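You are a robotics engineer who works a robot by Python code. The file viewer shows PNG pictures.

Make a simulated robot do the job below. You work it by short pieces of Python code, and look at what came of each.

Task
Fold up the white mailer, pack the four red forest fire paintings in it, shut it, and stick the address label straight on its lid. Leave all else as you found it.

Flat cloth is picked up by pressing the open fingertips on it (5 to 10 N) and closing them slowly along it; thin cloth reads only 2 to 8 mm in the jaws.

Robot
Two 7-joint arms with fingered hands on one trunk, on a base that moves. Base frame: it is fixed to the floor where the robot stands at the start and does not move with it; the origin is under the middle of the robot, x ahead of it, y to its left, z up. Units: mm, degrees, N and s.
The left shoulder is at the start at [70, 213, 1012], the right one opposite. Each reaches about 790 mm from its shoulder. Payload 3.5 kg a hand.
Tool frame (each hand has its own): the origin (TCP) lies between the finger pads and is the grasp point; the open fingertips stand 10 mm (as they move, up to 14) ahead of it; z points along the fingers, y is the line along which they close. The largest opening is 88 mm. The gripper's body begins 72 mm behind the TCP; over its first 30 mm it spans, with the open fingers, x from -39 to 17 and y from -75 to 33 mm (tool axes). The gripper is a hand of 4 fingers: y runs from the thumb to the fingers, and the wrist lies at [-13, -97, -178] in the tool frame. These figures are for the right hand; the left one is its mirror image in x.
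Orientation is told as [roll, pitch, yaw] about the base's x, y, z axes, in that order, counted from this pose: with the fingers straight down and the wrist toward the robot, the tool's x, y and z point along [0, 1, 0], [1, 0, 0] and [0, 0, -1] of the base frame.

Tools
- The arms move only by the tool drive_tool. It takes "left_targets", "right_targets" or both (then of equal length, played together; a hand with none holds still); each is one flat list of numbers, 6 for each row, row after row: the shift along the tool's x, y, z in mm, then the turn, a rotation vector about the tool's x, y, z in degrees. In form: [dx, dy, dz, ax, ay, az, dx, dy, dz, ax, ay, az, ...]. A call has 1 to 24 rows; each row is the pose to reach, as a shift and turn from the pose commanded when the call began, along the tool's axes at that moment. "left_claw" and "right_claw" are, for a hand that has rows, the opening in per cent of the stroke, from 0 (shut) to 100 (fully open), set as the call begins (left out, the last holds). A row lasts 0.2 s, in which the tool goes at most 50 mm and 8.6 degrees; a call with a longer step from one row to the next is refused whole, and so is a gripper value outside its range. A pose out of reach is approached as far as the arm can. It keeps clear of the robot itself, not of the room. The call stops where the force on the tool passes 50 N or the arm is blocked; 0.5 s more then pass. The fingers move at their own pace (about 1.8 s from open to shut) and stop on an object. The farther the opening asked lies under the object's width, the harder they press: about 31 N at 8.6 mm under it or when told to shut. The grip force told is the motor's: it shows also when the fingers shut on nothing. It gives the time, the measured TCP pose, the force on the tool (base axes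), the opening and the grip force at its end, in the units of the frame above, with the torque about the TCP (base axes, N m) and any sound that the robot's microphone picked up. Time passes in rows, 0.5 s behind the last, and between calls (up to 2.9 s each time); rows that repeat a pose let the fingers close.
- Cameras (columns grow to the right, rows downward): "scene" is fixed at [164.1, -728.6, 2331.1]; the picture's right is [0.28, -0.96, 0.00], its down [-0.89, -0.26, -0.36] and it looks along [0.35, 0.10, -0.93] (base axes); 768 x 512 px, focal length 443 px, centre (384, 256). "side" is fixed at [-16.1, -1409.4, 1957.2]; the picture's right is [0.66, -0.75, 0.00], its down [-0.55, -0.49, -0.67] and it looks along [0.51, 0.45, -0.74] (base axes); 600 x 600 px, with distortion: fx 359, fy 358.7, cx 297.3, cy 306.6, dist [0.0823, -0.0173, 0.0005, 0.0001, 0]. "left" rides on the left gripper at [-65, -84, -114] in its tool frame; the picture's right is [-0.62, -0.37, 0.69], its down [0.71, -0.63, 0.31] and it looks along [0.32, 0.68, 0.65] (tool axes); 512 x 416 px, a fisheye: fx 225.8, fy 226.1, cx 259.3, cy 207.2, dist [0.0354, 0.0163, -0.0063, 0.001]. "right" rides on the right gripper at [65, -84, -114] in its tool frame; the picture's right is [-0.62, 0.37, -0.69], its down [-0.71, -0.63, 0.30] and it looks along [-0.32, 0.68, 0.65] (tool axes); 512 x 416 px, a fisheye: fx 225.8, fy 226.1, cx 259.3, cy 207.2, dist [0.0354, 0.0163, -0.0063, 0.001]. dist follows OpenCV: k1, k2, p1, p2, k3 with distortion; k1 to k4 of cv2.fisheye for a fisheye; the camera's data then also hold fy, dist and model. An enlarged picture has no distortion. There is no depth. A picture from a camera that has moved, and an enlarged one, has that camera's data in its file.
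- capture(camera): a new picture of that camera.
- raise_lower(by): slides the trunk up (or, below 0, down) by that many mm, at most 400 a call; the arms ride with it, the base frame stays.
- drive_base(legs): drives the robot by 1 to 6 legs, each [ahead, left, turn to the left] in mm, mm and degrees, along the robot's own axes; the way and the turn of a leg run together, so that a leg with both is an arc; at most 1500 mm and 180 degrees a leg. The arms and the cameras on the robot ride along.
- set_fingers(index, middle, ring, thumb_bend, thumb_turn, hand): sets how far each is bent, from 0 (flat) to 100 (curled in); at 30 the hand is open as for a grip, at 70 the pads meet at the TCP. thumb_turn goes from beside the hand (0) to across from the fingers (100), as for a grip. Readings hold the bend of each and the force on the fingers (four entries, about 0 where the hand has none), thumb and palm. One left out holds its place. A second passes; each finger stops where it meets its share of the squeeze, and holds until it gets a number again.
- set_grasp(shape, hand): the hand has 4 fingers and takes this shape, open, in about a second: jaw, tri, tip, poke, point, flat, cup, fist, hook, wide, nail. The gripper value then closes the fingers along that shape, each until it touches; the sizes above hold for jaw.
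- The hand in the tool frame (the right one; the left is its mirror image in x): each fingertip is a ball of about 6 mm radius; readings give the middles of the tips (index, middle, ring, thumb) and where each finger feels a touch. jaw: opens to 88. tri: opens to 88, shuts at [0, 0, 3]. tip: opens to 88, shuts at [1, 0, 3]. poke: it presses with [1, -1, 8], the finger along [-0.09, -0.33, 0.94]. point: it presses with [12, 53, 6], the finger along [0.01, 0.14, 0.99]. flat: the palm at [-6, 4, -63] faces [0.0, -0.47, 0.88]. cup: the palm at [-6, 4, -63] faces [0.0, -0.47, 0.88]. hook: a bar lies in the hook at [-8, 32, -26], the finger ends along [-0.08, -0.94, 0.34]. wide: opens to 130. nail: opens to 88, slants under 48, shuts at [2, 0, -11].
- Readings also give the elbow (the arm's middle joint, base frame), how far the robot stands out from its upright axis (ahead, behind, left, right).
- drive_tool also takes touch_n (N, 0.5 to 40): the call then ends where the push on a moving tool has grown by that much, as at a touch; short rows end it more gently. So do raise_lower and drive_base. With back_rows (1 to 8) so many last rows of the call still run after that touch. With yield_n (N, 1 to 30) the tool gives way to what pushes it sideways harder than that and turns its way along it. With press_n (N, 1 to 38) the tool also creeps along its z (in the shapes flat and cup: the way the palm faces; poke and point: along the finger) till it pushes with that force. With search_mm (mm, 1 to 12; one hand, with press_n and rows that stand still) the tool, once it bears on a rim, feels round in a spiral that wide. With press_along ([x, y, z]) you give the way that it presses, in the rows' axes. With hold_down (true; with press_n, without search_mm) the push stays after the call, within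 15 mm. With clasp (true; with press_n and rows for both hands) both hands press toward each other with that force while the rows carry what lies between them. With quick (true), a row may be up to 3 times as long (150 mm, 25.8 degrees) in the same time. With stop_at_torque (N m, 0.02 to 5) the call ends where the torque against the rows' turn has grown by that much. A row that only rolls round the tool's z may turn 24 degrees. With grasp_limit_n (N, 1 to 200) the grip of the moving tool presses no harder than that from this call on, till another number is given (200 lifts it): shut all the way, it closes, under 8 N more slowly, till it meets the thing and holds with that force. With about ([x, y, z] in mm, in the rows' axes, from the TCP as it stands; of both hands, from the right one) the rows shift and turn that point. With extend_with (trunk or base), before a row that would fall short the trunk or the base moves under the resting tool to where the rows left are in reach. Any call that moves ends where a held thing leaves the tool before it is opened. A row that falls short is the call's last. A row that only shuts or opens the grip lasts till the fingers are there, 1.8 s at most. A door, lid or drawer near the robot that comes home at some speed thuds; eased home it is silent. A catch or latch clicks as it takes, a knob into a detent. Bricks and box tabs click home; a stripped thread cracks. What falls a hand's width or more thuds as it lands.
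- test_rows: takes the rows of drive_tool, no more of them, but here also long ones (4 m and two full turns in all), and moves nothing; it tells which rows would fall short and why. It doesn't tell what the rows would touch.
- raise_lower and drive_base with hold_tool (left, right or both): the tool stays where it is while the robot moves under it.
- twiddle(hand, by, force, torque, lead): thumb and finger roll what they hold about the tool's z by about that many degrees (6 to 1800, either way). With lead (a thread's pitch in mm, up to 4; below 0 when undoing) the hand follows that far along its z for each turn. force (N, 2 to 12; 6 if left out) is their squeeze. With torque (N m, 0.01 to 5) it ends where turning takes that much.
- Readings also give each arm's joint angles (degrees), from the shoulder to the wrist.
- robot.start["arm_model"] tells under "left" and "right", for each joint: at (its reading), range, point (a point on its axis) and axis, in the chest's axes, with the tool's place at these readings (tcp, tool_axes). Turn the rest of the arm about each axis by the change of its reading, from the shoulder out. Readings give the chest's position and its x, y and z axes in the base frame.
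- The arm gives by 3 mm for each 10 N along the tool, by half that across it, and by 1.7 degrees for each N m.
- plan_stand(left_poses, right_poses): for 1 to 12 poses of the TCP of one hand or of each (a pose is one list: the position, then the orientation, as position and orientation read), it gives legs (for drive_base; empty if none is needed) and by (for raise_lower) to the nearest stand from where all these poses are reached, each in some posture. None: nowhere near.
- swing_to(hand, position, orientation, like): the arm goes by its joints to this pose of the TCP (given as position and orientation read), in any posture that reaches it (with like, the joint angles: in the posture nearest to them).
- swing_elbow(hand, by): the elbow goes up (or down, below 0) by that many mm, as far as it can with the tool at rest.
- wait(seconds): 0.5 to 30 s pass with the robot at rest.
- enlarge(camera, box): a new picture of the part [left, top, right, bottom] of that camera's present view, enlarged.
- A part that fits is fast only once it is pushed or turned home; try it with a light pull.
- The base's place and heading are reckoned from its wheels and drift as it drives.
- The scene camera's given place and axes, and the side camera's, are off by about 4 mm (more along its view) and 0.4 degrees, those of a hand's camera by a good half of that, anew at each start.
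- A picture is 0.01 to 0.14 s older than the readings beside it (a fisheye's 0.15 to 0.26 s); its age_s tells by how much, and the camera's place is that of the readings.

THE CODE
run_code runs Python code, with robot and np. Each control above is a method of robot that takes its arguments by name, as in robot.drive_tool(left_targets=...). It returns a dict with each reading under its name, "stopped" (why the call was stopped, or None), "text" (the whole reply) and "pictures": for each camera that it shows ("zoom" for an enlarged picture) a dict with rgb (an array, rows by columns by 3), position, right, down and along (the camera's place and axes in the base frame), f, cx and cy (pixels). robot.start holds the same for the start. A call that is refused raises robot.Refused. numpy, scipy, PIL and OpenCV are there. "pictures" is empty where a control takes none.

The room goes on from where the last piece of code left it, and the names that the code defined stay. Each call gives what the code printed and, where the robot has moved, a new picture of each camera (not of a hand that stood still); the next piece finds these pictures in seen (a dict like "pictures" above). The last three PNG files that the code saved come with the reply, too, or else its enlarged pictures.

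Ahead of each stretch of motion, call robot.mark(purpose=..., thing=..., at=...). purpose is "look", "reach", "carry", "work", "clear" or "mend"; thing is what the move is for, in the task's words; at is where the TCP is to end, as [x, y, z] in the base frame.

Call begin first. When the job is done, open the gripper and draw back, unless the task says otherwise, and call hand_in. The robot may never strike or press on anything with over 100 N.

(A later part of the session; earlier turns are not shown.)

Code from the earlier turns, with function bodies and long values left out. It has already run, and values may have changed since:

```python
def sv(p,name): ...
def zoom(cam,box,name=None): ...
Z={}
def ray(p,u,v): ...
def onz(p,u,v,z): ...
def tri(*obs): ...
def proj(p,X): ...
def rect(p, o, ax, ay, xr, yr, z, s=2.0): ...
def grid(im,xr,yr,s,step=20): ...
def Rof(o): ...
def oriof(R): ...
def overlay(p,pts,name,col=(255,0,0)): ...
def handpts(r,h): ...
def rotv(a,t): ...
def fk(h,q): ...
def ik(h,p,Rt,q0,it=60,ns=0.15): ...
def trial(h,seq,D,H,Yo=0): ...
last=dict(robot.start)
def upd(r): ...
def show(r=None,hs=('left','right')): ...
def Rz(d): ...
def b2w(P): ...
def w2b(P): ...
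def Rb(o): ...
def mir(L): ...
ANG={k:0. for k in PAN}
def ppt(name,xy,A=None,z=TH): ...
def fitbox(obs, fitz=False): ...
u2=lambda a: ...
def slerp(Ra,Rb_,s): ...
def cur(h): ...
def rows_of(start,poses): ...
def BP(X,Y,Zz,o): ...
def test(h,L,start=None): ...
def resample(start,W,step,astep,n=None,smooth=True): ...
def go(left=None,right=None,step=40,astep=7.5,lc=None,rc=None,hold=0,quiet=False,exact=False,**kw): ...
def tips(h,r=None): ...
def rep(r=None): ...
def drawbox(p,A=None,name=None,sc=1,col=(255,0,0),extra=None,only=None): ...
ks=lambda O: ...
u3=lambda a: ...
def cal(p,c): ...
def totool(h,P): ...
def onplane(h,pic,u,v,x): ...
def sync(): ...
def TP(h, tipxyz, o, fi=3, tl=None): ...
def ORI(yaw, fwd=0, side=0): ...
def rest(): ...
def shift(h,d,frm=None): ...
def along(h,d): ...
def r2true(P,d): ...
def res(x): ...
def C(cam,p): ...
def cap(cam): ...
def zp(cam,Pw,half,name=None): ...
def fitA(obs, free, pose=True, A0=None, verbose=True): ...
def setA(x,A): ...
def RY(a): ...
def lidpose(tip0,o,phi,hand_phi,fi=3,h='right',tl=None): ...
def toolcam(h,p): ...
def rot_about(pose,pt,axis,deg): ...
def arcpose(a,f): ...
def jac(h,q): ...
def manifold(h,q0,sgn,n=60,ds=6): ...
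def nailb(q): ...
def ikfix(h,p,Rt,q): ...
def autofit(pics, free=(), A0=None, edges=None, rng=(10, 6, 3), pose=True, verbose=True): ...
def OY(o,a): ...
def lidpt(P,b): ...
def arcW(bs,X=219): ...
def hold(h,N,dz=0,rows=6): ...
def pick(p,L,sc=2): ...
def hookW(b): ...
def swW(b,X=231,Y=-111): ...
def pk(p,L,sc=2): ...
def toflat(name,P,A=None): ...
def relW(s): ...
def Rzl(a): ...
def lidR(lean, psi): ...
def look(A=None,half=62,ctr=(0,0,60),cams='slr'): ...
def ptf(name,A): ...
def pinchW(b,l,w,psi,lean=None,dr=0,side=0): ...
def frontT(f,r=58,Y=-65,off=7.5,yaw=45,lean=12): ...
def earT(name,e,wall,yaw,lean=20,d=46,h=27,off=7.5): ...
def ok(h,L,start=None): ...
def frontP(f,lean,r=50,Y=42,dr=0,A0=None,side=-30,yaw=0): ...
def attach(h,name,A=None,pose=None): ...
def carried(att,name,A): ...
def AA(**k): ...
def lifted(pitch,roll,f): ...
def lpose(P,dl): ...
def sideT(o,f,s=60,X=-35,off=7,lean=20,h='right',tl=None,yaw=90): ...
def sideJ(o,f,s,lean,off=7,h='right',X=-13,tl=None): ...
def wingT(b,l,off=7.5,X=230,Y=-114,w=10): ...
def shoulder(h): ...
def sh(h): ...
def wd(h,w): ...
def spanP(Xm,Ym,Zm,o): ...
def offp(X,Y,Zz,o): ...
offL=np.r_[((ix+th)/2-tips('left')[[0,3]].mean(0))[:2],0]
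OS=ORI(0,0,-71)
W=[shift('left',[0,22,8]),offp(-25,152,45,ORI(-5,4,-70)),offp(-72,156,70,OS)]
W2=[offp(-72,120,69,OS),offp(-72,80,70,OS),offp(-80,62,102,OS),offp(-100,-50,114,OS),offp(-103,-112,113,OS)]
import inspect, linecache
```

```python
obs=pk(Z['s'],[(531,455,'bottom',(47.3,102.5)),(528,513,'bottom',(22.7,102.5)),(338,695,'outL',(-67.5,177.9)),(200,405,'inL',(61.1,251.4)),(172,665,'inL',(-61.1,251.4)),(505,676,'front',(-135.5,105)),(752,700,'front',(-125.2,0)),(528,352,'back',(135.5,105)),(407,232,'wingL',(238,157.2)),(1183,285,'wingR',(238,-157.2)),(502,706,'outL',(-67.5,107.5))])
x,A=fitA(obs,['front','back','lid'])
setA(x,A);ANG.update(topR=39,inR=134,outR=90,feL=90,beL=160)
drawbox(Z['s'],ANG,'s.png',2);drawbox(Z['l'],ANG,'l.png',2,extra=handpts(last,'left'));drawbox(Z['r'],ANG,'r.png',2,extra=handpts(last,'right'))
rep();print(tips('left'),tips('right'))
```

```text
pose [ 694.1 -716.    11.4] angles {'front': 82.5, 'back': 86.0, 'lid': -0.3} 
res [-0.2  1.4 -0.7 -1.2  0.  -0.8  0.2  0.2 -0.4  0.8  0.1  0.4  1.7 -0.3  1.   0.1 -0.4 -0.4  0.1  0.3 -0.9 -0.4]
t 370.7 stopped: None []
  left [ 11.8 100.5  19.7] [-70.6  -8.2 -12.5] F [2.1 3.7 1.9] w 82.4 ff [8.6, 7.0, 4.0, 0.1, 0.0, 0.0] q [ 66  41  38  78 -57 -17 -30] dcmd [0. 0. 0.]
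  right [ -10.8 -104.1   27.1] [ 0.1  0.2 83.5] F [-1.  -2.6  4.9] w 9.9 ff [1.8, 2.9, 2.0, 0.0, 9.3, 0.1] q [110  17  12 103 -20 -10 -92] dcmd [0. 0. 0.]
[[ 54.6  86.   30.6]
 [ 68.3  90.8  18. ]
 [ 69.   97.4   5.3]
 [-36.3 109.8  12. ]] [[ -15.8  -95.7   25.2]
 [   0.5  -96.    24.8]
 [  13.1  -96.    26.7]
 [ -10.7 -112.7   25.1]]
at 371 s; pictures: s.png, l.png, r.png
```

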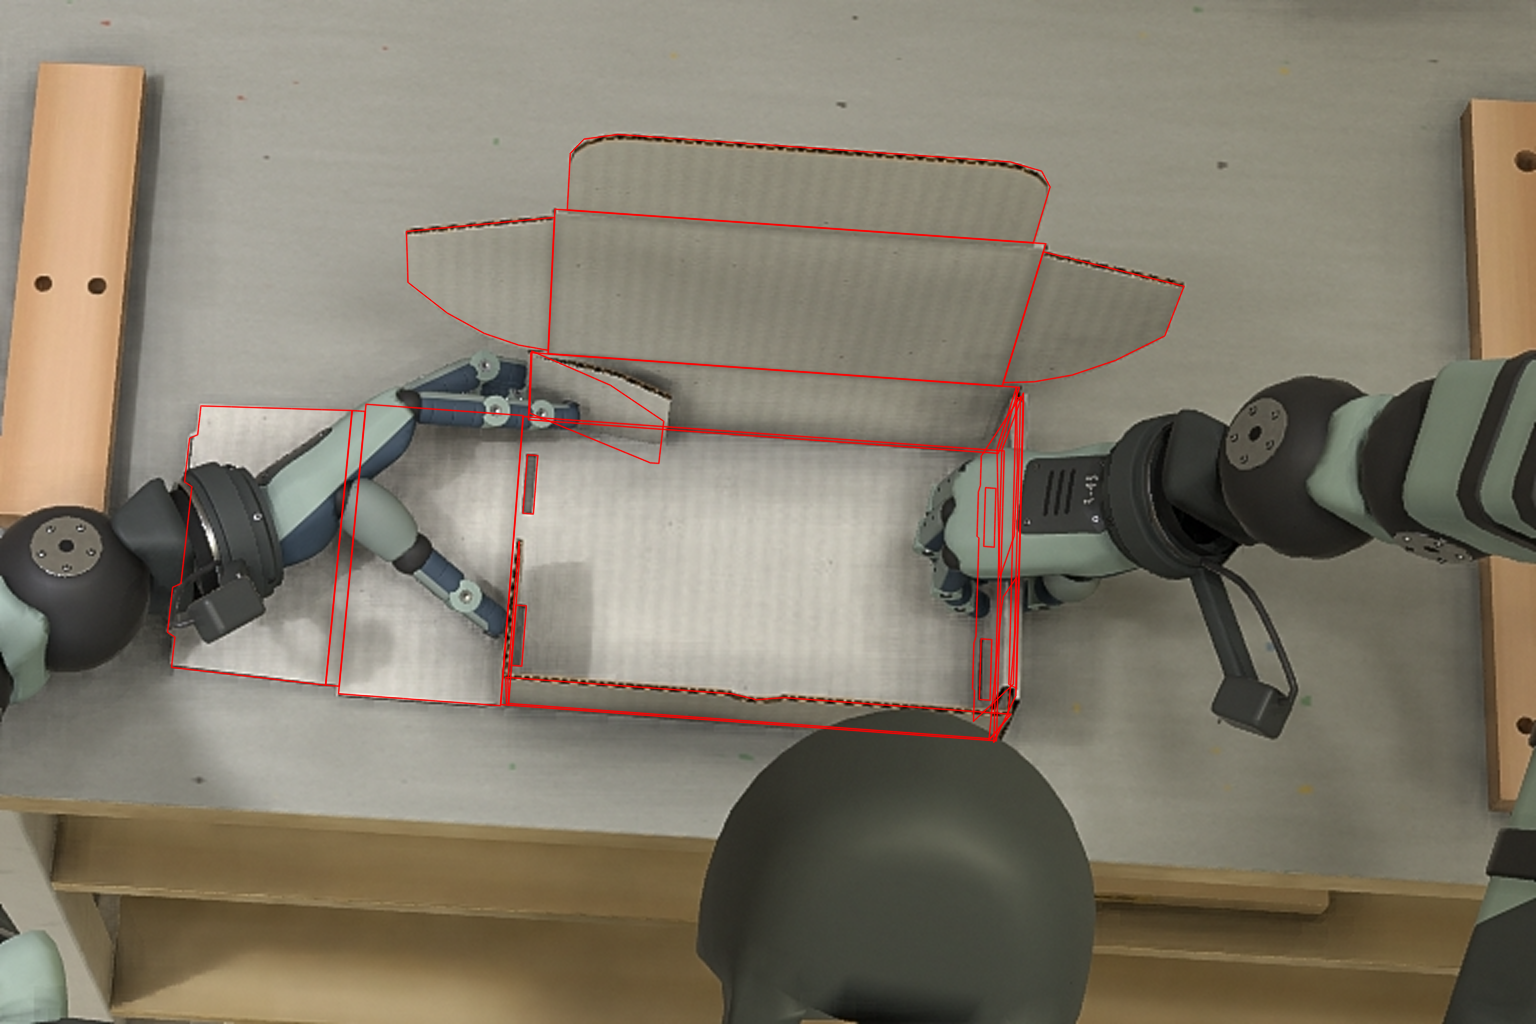

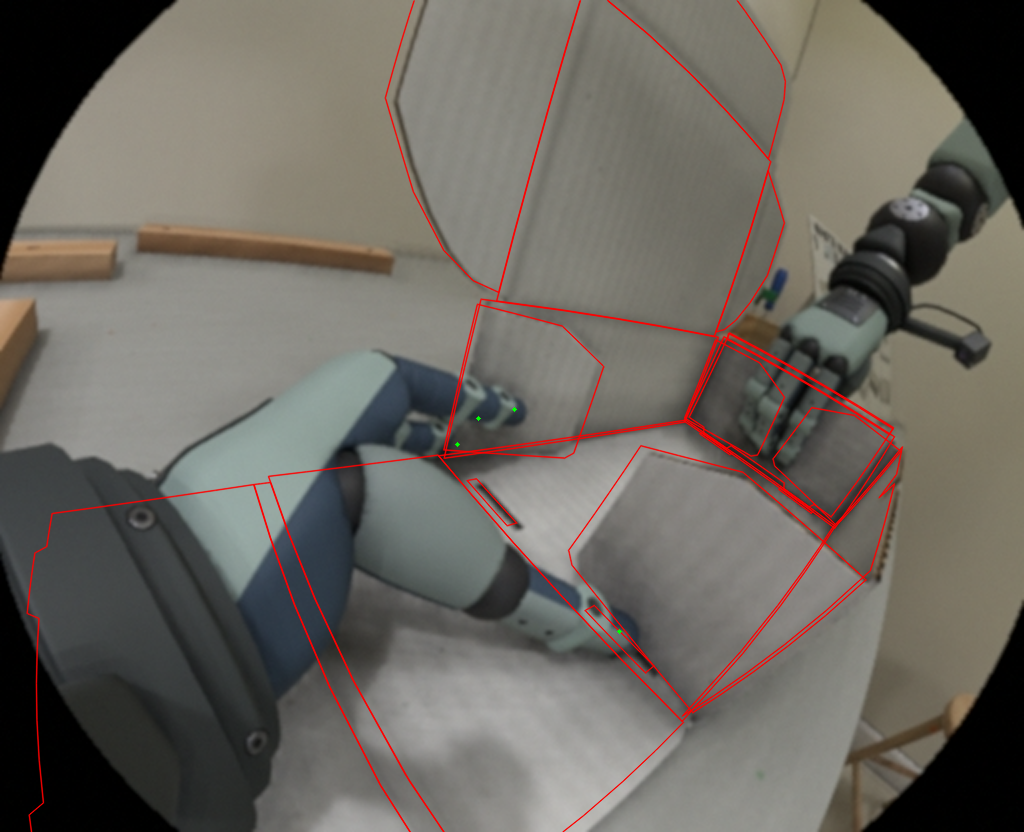

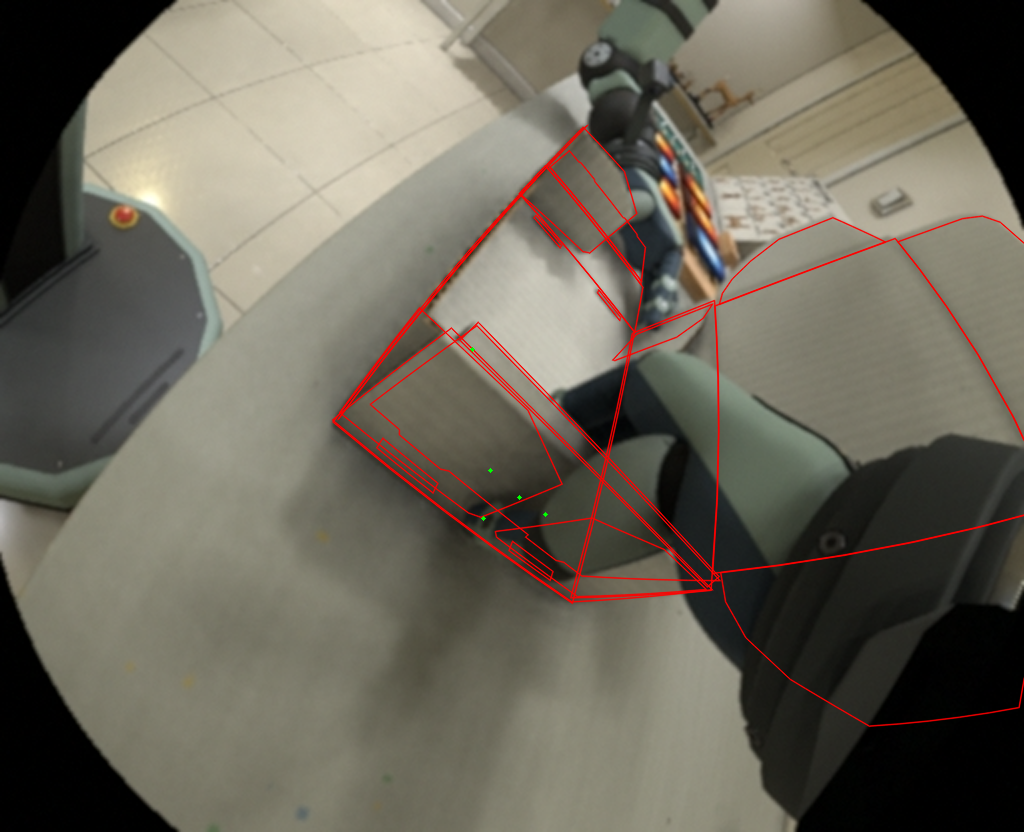

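```python
ks=sorted([k for k in linecache.cache if k.startswith('code')],key=lambda s:int(s[4:]) if s[4:].isdigit() else 0)
print(ks[-5:])
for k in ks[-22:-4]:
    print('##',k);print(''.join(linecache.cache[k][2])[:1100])
```

```text
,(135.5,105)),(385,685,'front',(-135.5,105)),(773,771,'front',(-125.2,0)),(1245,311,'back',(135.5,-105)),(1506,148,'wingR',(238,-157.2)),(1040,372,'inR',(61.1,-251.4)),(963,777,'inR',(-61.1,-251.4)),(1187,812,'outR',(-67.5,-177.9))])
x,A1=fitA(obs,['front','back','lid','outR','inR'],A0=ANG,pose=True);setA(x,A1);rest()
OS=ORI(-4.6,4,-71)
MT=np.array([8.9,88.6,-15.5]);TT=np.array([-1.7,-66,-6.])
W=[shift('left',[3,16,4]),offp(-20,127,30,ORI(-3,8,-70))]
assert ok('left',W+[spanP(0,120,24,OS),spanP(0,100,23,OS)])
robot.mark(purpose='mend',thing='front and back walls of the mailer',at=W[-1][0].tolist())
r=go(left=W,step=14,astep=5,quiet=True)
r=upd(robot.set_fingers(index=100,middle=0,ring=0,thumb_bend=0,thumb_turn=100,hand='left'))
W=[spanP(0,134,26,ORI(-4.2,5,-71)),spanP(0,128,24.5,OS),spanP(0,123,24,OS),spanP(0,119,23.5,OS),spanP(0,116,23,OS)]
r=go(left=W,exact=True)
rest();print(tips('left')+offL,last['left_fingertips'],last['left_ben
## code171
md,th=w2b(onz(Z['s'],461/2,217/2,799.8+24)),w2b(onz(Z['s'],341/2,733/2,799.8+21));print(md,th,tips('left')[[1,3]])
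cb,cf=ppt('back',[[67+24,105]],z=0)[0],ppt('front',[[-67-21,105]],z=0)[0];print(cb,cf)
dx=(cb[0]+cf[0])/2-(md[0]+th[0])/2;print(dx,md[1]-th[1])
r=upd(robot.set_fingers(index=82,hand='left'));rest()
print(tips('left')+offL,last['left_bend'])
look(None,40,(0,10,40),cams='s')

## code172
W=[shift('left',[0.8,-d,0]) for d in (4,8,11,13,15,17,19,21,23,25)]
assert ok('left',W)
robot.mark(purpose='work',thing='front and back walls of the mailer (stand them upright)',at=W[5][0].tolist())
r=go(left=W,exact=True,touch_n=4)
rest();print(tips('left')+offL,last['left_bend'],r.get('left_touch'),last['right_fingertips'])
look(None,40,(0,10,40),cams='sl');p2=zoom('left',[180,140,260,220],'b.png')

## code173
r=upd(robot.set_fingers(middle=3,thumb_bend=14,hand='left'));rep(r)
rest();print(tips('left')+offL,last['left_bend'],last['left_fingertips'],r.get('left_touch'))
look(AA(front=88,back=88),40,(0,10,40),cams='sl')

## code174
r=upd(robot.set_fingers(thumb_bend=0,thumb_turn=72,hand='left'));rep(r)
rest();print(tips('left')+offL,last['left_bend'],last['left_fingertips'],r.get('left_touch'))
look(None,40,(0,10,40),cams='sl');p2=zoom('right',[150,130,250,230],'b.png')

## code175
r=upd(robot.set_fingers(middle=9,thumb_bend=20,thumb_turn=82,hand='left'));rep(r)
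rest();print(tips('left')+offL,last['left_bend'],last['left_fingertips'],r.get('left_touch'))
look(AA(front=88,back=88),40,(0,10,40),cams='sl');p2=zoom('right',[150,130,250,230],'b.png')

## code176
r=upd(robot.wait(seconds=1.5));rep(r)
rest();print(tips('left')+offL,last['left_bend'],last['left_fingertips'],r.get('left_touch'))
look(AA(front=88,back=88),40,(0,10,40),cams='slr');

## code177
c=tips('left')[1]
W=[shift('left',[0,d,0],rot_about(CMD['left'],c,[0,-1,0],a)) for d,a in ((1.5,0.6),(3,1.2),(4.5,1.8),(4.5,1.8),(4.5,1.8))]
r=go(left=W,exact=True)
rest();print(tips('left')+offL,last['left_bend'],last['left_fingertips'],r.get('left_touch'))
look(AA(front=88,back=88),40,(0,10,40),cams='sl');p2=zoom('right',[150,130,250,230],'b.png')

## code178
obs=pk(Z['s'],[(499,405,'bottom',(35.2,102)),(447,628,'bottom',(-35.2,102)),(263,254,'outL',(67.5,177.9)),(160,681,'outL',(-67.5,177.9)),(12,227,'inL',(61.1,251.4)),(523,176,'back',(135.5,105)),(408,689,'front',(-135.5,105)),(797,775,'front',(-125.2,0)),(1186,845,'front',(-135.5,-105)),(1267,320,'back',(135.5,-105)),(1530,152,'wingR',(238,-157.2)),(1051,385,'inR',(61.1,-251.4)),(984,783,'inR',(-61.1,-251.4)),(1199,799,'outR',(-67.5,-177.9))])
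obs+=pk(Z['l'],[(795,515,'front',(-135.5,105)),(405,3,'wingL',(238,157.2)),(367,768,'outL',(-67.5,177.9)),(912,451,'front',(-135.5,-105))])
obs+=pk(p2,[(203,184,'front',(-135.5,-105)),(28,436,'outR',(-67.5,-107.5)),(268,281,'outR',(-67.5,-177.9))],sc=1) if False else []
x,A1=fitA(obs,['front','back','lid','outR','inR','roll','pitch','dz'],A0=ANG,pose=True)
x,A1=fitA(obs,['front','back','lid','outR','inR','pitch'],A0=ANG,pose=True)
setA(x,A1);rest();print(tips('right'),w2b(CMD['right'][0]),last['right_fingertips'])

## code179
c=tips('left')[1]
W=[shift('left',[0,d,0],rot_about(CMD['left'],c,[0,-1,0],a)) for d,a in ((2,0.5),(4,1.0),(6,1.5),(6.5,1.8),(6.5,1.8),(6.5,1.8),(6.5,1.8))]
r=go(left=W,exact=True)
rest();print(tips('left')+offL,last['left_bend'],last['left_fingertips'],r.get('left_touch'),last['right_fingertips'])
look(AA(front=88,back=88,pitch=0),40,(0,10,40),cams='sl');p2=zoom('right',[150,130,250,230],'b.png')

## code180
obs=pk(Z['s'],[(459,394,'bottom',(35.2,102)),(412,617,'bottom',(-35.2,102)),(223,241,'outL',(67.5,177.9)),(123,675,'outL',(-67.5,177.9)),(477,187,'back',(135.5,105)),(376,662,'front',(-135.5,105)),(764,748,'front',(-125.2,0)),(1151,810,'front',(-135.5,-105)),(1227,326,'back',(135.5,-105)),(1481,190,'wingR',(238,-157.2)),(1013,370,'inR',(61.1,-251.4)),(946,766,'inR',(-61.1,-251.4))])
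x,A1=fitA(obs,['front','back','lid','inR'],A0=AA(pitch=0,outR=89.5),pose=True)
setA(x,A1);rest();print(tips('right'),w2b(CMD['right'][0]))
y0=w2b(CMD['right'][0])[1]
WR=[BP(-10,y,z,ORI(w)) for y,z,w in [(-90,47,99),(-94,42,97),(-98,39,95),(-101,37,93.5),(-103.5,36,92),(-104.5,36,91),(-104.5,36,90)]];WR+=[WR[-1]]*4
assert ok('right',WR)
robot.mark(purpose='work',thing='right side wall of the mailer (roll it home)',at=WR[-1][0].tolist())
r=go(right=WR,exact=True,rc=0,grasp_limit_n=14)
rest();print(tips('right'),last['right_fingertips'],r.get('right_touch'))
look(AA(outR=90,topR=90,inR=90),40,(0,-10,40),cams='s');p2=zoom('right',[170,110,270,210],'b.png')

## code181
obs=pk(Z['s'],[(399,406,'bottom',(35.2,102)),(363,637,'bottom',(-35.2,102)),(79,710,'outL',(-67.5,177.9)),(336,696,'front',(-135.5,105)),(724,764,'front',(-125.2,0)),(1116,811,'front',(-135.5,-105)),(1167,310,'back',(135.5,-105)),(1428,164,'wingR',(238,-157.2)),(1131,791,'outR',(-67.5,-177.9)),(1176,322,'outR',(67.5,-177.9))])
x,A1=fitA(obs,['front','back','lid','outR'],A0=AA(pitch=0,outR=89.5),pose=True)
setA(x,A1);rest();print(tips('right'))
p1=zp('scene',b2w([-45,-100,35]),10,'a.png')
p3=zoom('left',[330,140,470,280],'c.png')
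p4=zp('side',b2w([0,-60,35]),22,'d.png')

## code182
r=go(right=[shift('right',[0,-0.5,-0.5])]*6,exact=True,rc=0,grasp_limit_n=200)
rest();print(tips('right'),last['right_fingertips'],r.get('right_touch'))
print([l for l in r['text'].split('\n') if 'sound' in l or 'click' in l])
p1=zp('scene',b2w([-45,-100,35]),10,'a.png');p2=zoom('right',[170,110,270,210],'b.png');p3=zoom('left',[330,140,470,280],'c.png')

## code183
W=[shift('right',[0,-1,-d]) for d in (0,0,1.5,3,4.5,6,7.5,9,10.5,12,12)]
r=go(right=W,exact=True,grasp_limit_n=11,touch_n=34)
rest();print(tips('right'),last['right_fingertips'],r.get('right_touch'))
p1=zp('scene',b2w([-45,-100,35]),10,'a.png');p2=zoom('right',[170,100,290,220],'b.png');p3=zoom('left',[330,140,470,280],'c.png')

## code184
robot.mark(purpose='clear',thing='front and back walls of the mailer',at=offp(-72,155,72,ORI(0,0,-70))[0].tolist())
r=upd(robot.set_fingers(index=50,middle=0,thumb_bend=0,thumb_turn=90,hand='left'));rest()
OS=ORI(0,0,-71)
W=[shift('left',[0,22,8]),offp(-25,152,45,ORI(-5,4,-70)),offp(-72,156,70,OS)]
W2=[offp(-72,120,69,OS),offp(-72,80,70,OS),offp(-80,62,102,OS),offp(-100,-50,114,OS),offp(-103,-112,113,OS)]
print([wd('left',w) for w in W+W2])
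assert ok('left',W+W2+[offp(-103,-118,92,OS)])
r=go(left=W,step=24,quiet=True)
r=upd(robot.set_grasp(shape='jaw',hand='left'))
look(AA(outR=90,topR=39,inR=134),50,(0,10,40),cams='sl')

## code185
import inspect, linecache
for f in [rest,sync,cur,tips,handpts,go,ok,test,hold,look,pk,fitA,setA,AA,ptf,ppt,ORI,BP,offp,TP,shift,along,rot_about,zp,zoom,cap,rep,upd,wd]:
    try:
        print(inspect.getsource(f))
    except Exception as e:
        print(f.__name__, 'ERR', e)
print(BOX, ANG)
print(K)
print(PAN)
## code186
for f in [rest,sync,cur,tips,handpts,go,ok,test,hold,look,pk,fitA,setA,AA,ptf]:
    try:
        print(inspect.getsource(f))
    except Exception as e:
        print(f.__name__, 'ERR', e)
at 371 s; pictures: none, as the robot has not moved
```

```python
OS=ORI(0,0,-71)
W=[shift('left',[-1,12,3]),shift('left',[-3,28,7]),offp(-15,150,40,ORI(-8,5,-70)),offp(-45,160,68,OS)]
assert ok('left',W)
robot.mark(purpose='mend',thing='left ears of the mailer (free the fingers)',at=W[-1][0].tolist())
r=upd(robot.set_fingers(index=43,middle=14,ring=14,hand='left'));rep(r);rest()
print(tips('left')+offL,last['left_bend'])
if max(last['left_finger forces'][:3])<3.5:
    W=[shift('left',[-1,12,3]),shift('left',[-3,28,7]),offp(-15,150,40,ORI(-8,5,-70)),offp(-45,160,68,OS)]
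    r=go(left=W,step=16)
rest();look(cams='sl')
```

```text
t 372.2 stopped: None []
  left [ 11.6 100.1  18.1] [-70.7  -7.6 -12.9] F [-0.4  0.8  0. ] w 86.9 ff [1.2, 1.3, 0.3, 0.0, 0.6, 0.0] q [ 66  41  38  78 -56 -18 -29] dcmd [-0.2 -0.4 -1.6]
  right [ -10.9 -104.4   27. ] [ 0.  -0.1 83.4] F [-0.9 -0.9  3.1] w 8.7 ff [2.7, 3.7, 1.4, 0.1, 8.6, 0.0] q [110  17  12 103 -20 -10 -92] dcmd [-0.  -0.3 -0.1]
[[ 65.   87.4  29.4]
 [ 88.3  91.9  17.8]
 [ 88.7 101.1   4.2]
 [-32.4 110.6   9.6]] [28.0, 14.0, 14.0, 27.0, 98.0]
t 374.5 stopped: None ["left joints allow a turn about the tool's z of: [80.0, -270.0]"]
  left [-50.7 158.3  69.3] [-71.1   0.   -0.3] F [-0.2 -0.1  0.5] w 92.1 ff [0.1, 0.0, 0.0, 0.0, 0.0, 0.0] q [ 80  61  24 110 -53  -8 -39] dcmd [-1.6 -1.4  1.3]
  right [ -11.1 -104.3   26.9] [ 0.2 -0.1 83.4] F [-1.6 -1.3  3.4] w 8.4 ff [2.8, 3.7, 1.2, 0.0, 8.7, 0.1] q [110  17  12 103 -20 -11 -92] dcmd [-0.5 -0.4  0.3]
at 375 s; pictures: scene, left, side, s.png, l.png
```

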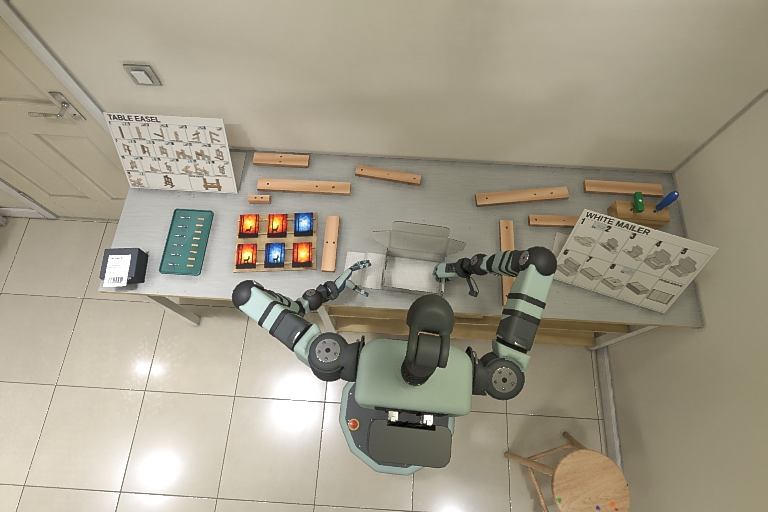

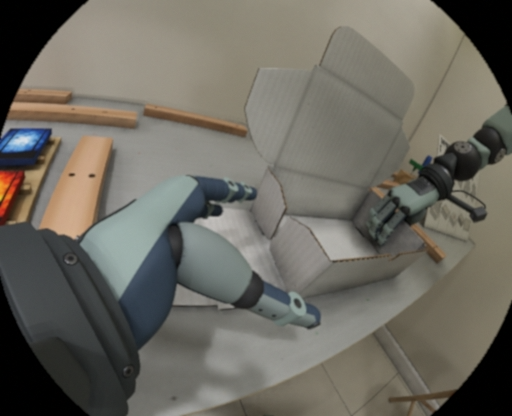

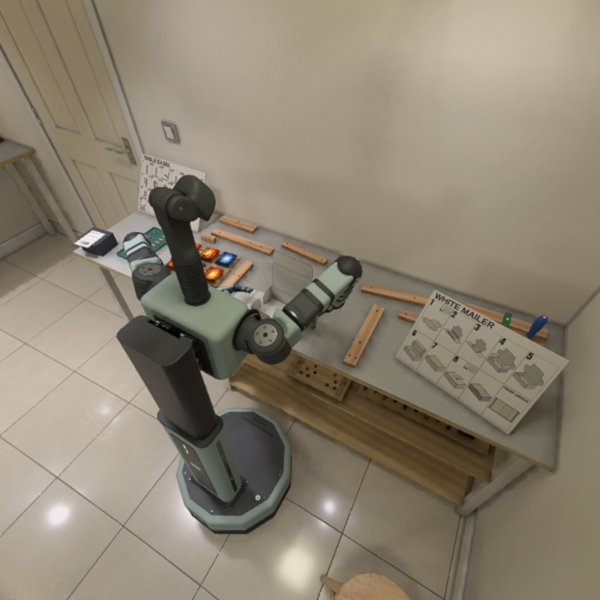

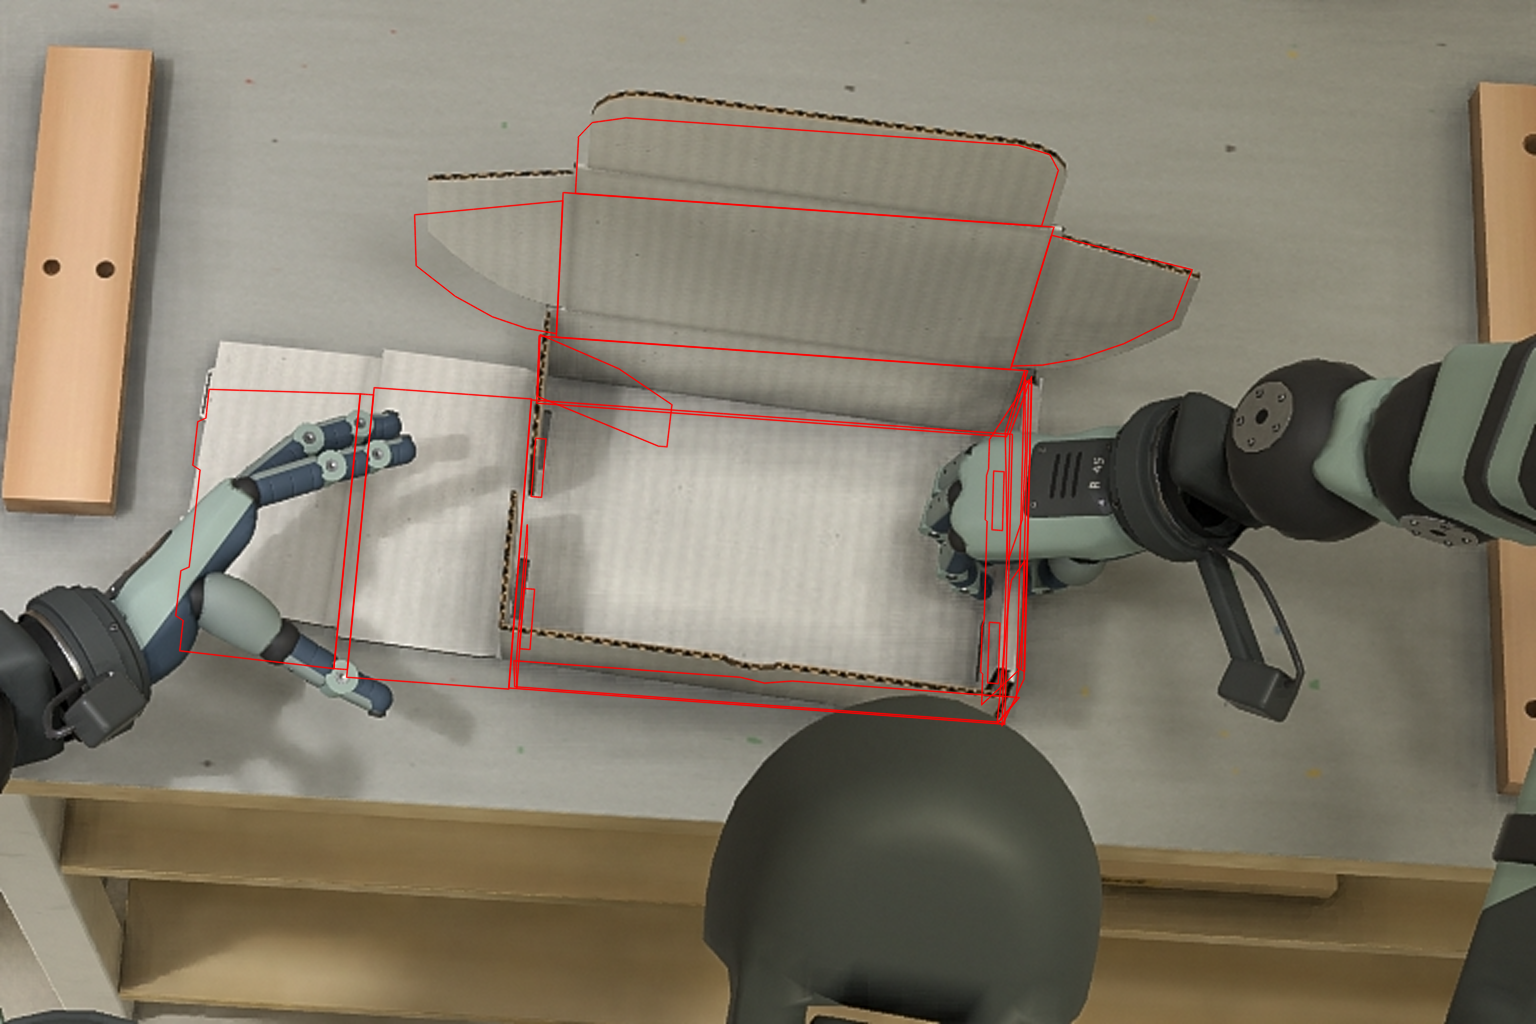

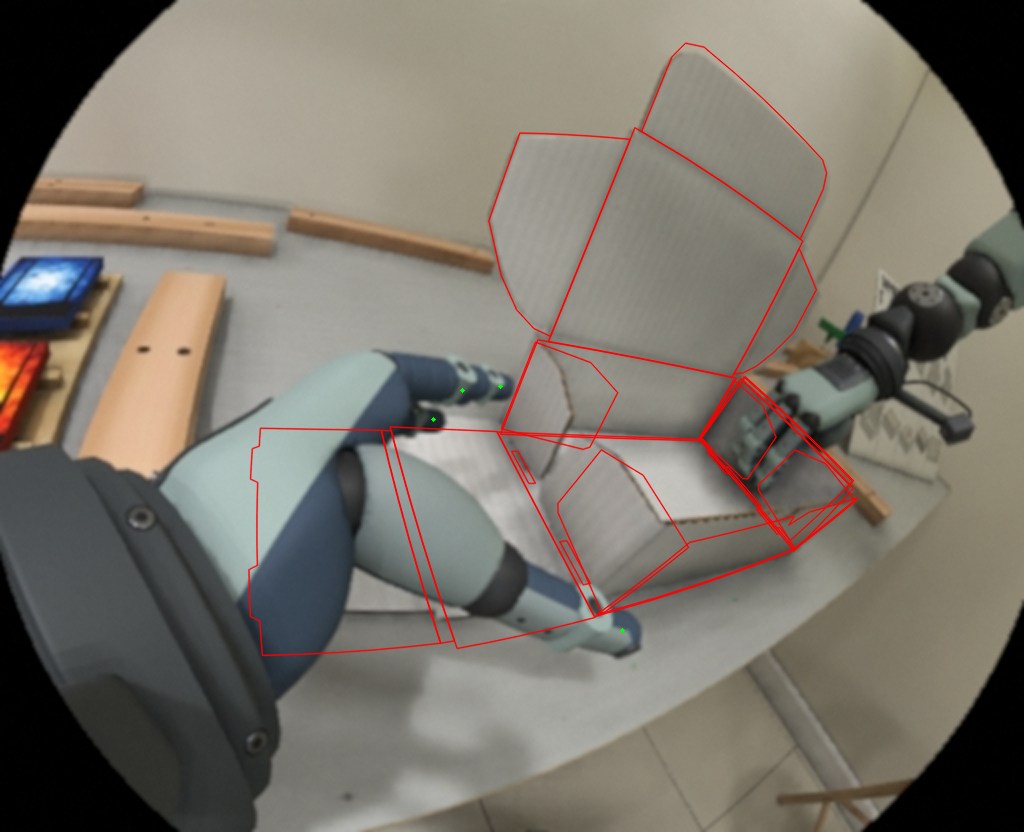

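```python
obs=pk(Z['s'],[(547,410,'bottom',(47.3,102.5)),(384,351,'outL',(67.5,177.9)),(220,342,'inL',(61.1,251.4)),(502,627,'front',(-135.5,105)),(753,668,'front',(-125.2,0)),(549,307,'back',(135.5,105)),(429,179,'wingL',(238,157.2)),(1199,274,'wingR',(238,-157.2)),(497,659,'outL',(-67.5,107.5)),(578,165,'lid',(265.7,97.6)),(1064,229,'lid',(265.7,-97.6)),(514,491,'feL',(-117.3,167.6))])
x,A=fitA(obs,['front','back','lid','feL'])
setA(x,A);ANG.update(beL=87)
drawbox(Z['s'],ANG,'s.png',2)
rep();print(tips('left')+offL,tips('right'))
p2=zoom('right',[170,100,290,220],'b.png');p3=zp('left',b2w([0,-100,40]),45,'c.png')
```

```text
pose [ 700.9 -713.6    7.8] angles {'front': 82.4, 'back': 85.8, 'lid': 0.3, 'feL': 85.4} 
res [-0.6  1.6  0.6 -0.3  0.6  0.1  0.3  0.4 -0.6 -1.1  0.2 -0.2 -0.5 -0.2  0.6  1.4  0.9 -1.  -1.1 -0.2 -0.3 -0.8 -0.   0.7]
t 374.5 stopped: None ["left joints allow a turn about the tool's z of: [80.0, -270.0]"]
  left [-66.3 153.9  68.7] [-70.9   0.    3.5] F [-0.2 -0.1  0.5] w 92.1 ff [0.1, 0.0, 0.0, 0.0, 0.0, 0.0] q [ 80  61  24 110 -53  -8 -39] dcmd [0. 0. 0.]
  right [ -11.5 -105.7   26.6] [ 0.2  0.1 87. ] F [-1.5 -1.4  3.4] w 8.4 ff [2.8, 3.7, 1.2, 0.0, 8.7, 0.1] q [110  17  12 103 -20 -11 -92] dcmd [0. 0. 0.]
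[[  -5.2  156.    75.8]
 [  10.4  164.6   61.6]
 [   5.6  175.3   47. ]
 [-112.   150.    69.6]] [[ -15.8  -96.7   23.6]
 [  -1.3  -96.9   24.1]
 [  11.8  -95.2   27.3]
 [ -12.2 -114.2   25.3]]
at 375 s; pictures: s.png, b.png, c.png
```

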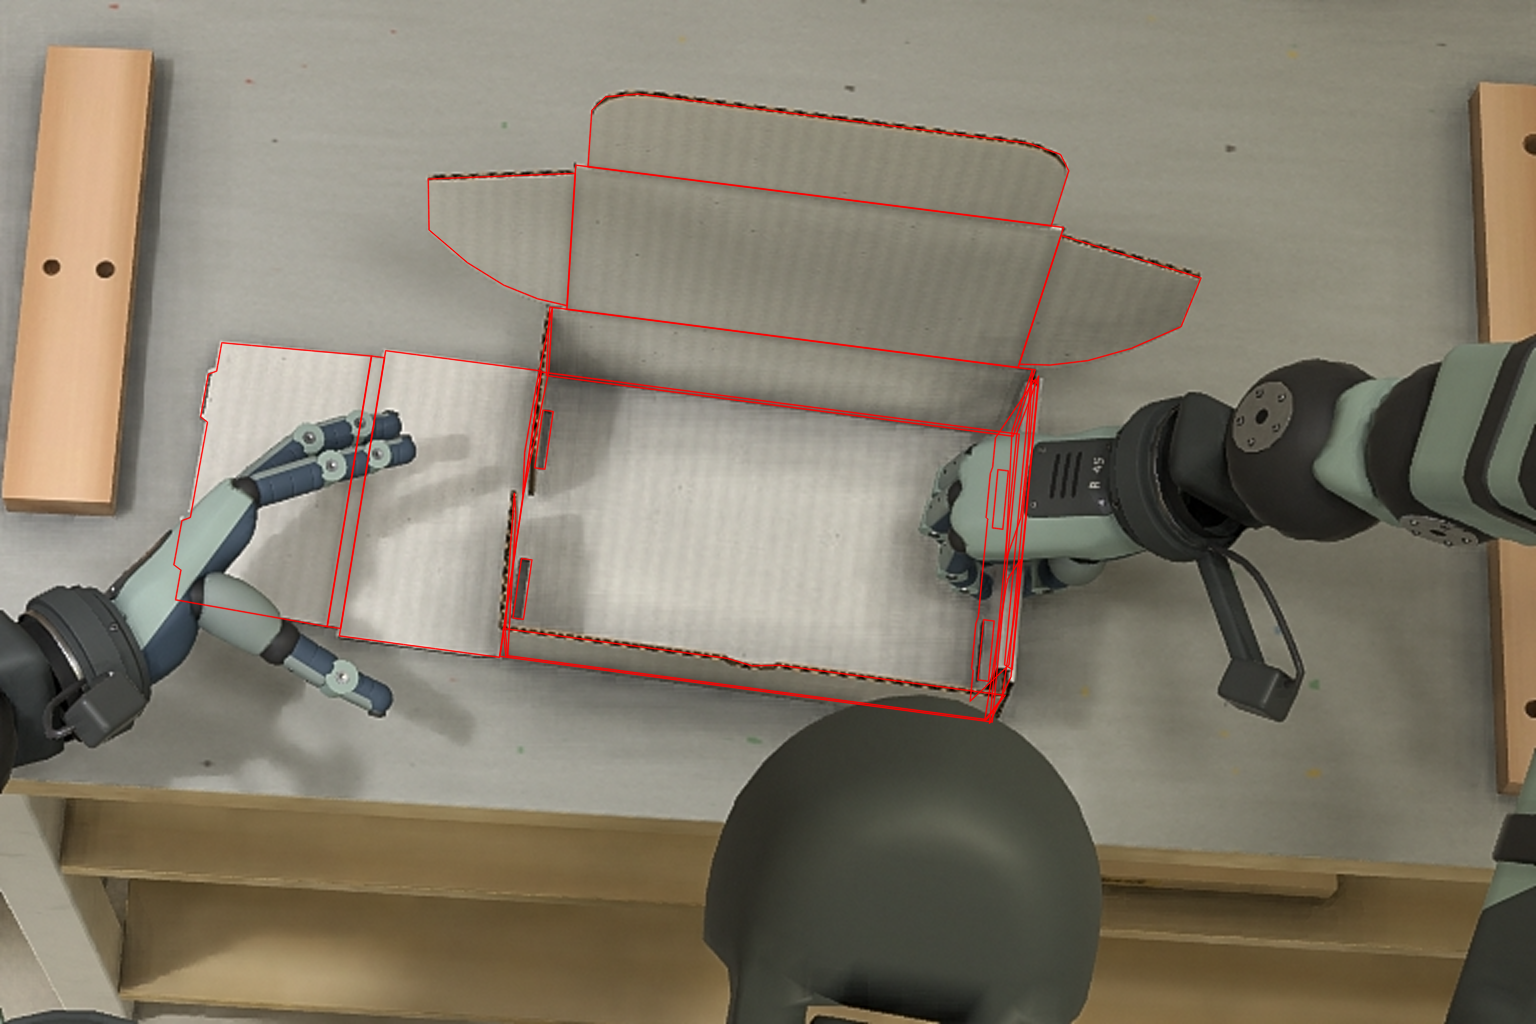

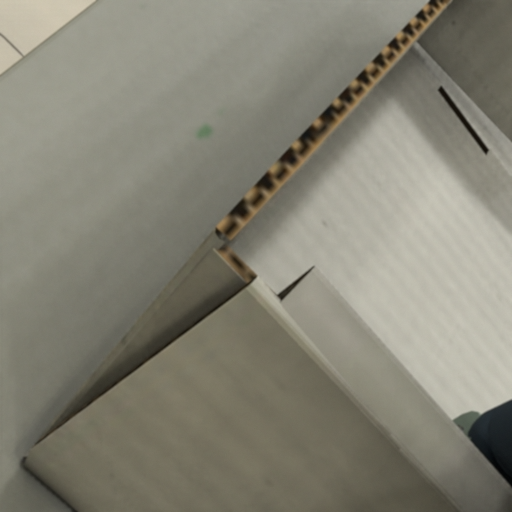

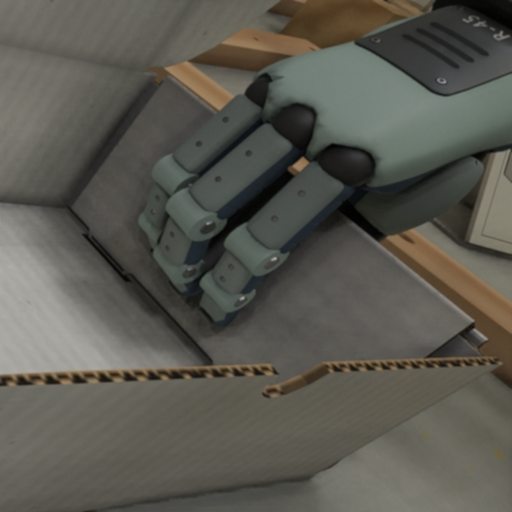

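```python
W=[offp(-76,150,100,OS),offp(-90,110,117,OS),offp(-100,-50,118,OS),offp(-103,-116,113,OS)]
print([wd('left',w) for w in W])
assert ok('left',W+[offp(-103,-118,90,OS)])
robot.mark(purpose='reach',thing='ridge of the right side wall of the mailer',at=W[-1][0].tolist())
r=go(left=W,step=34,lc=100)
rest();print(tips('left')+offL,last['left_fingertips'])
look(None,30,(-30,-90,60),cams='slr')
```

```text
[351, 318, 307, 331]
t 377.5 stopped: None ["left joints allow a turn about the tool's z of: [190.0, -20.0]"]
  left [-108.  -116.4  115. ] [-71.1   0.    0.2] F [-2.2  0.3  0.7] w 83.0 ff [0.0, 0.0, 0.1, 0.1, 0.0, 0.0] q [ 66  22  45 122 -58  37 -59] dcmd [-0.8 -0.1  2. ]
  right [ -11.3 -107.9   27.4] [ 0.1 -0.1 87. ] F [ 0.6 -0.4  3. ] w 8.3 ff [3.2, 4.3, 0.7, 0.0, 8.5, 0.0] q [110  17  12 103 -20 -11 -92] dcmd [ 0.2 -2.3  0.8]
[[ -54.1 -119.5  117.9]
 [ -53.4 -115.8  103.9]
 [ -52.9 -108.8   91.9]
 [-153.5 -116.7  114. ]] [[-5.3, 49.6, 2.0], [9.1, 50.3, 3.0], [22.7, 50.9, 0.3], [-0.4, -49.8, 0.3]]
at 378 s; pictures: scene, left, side, s.png, l.png, r.png
```

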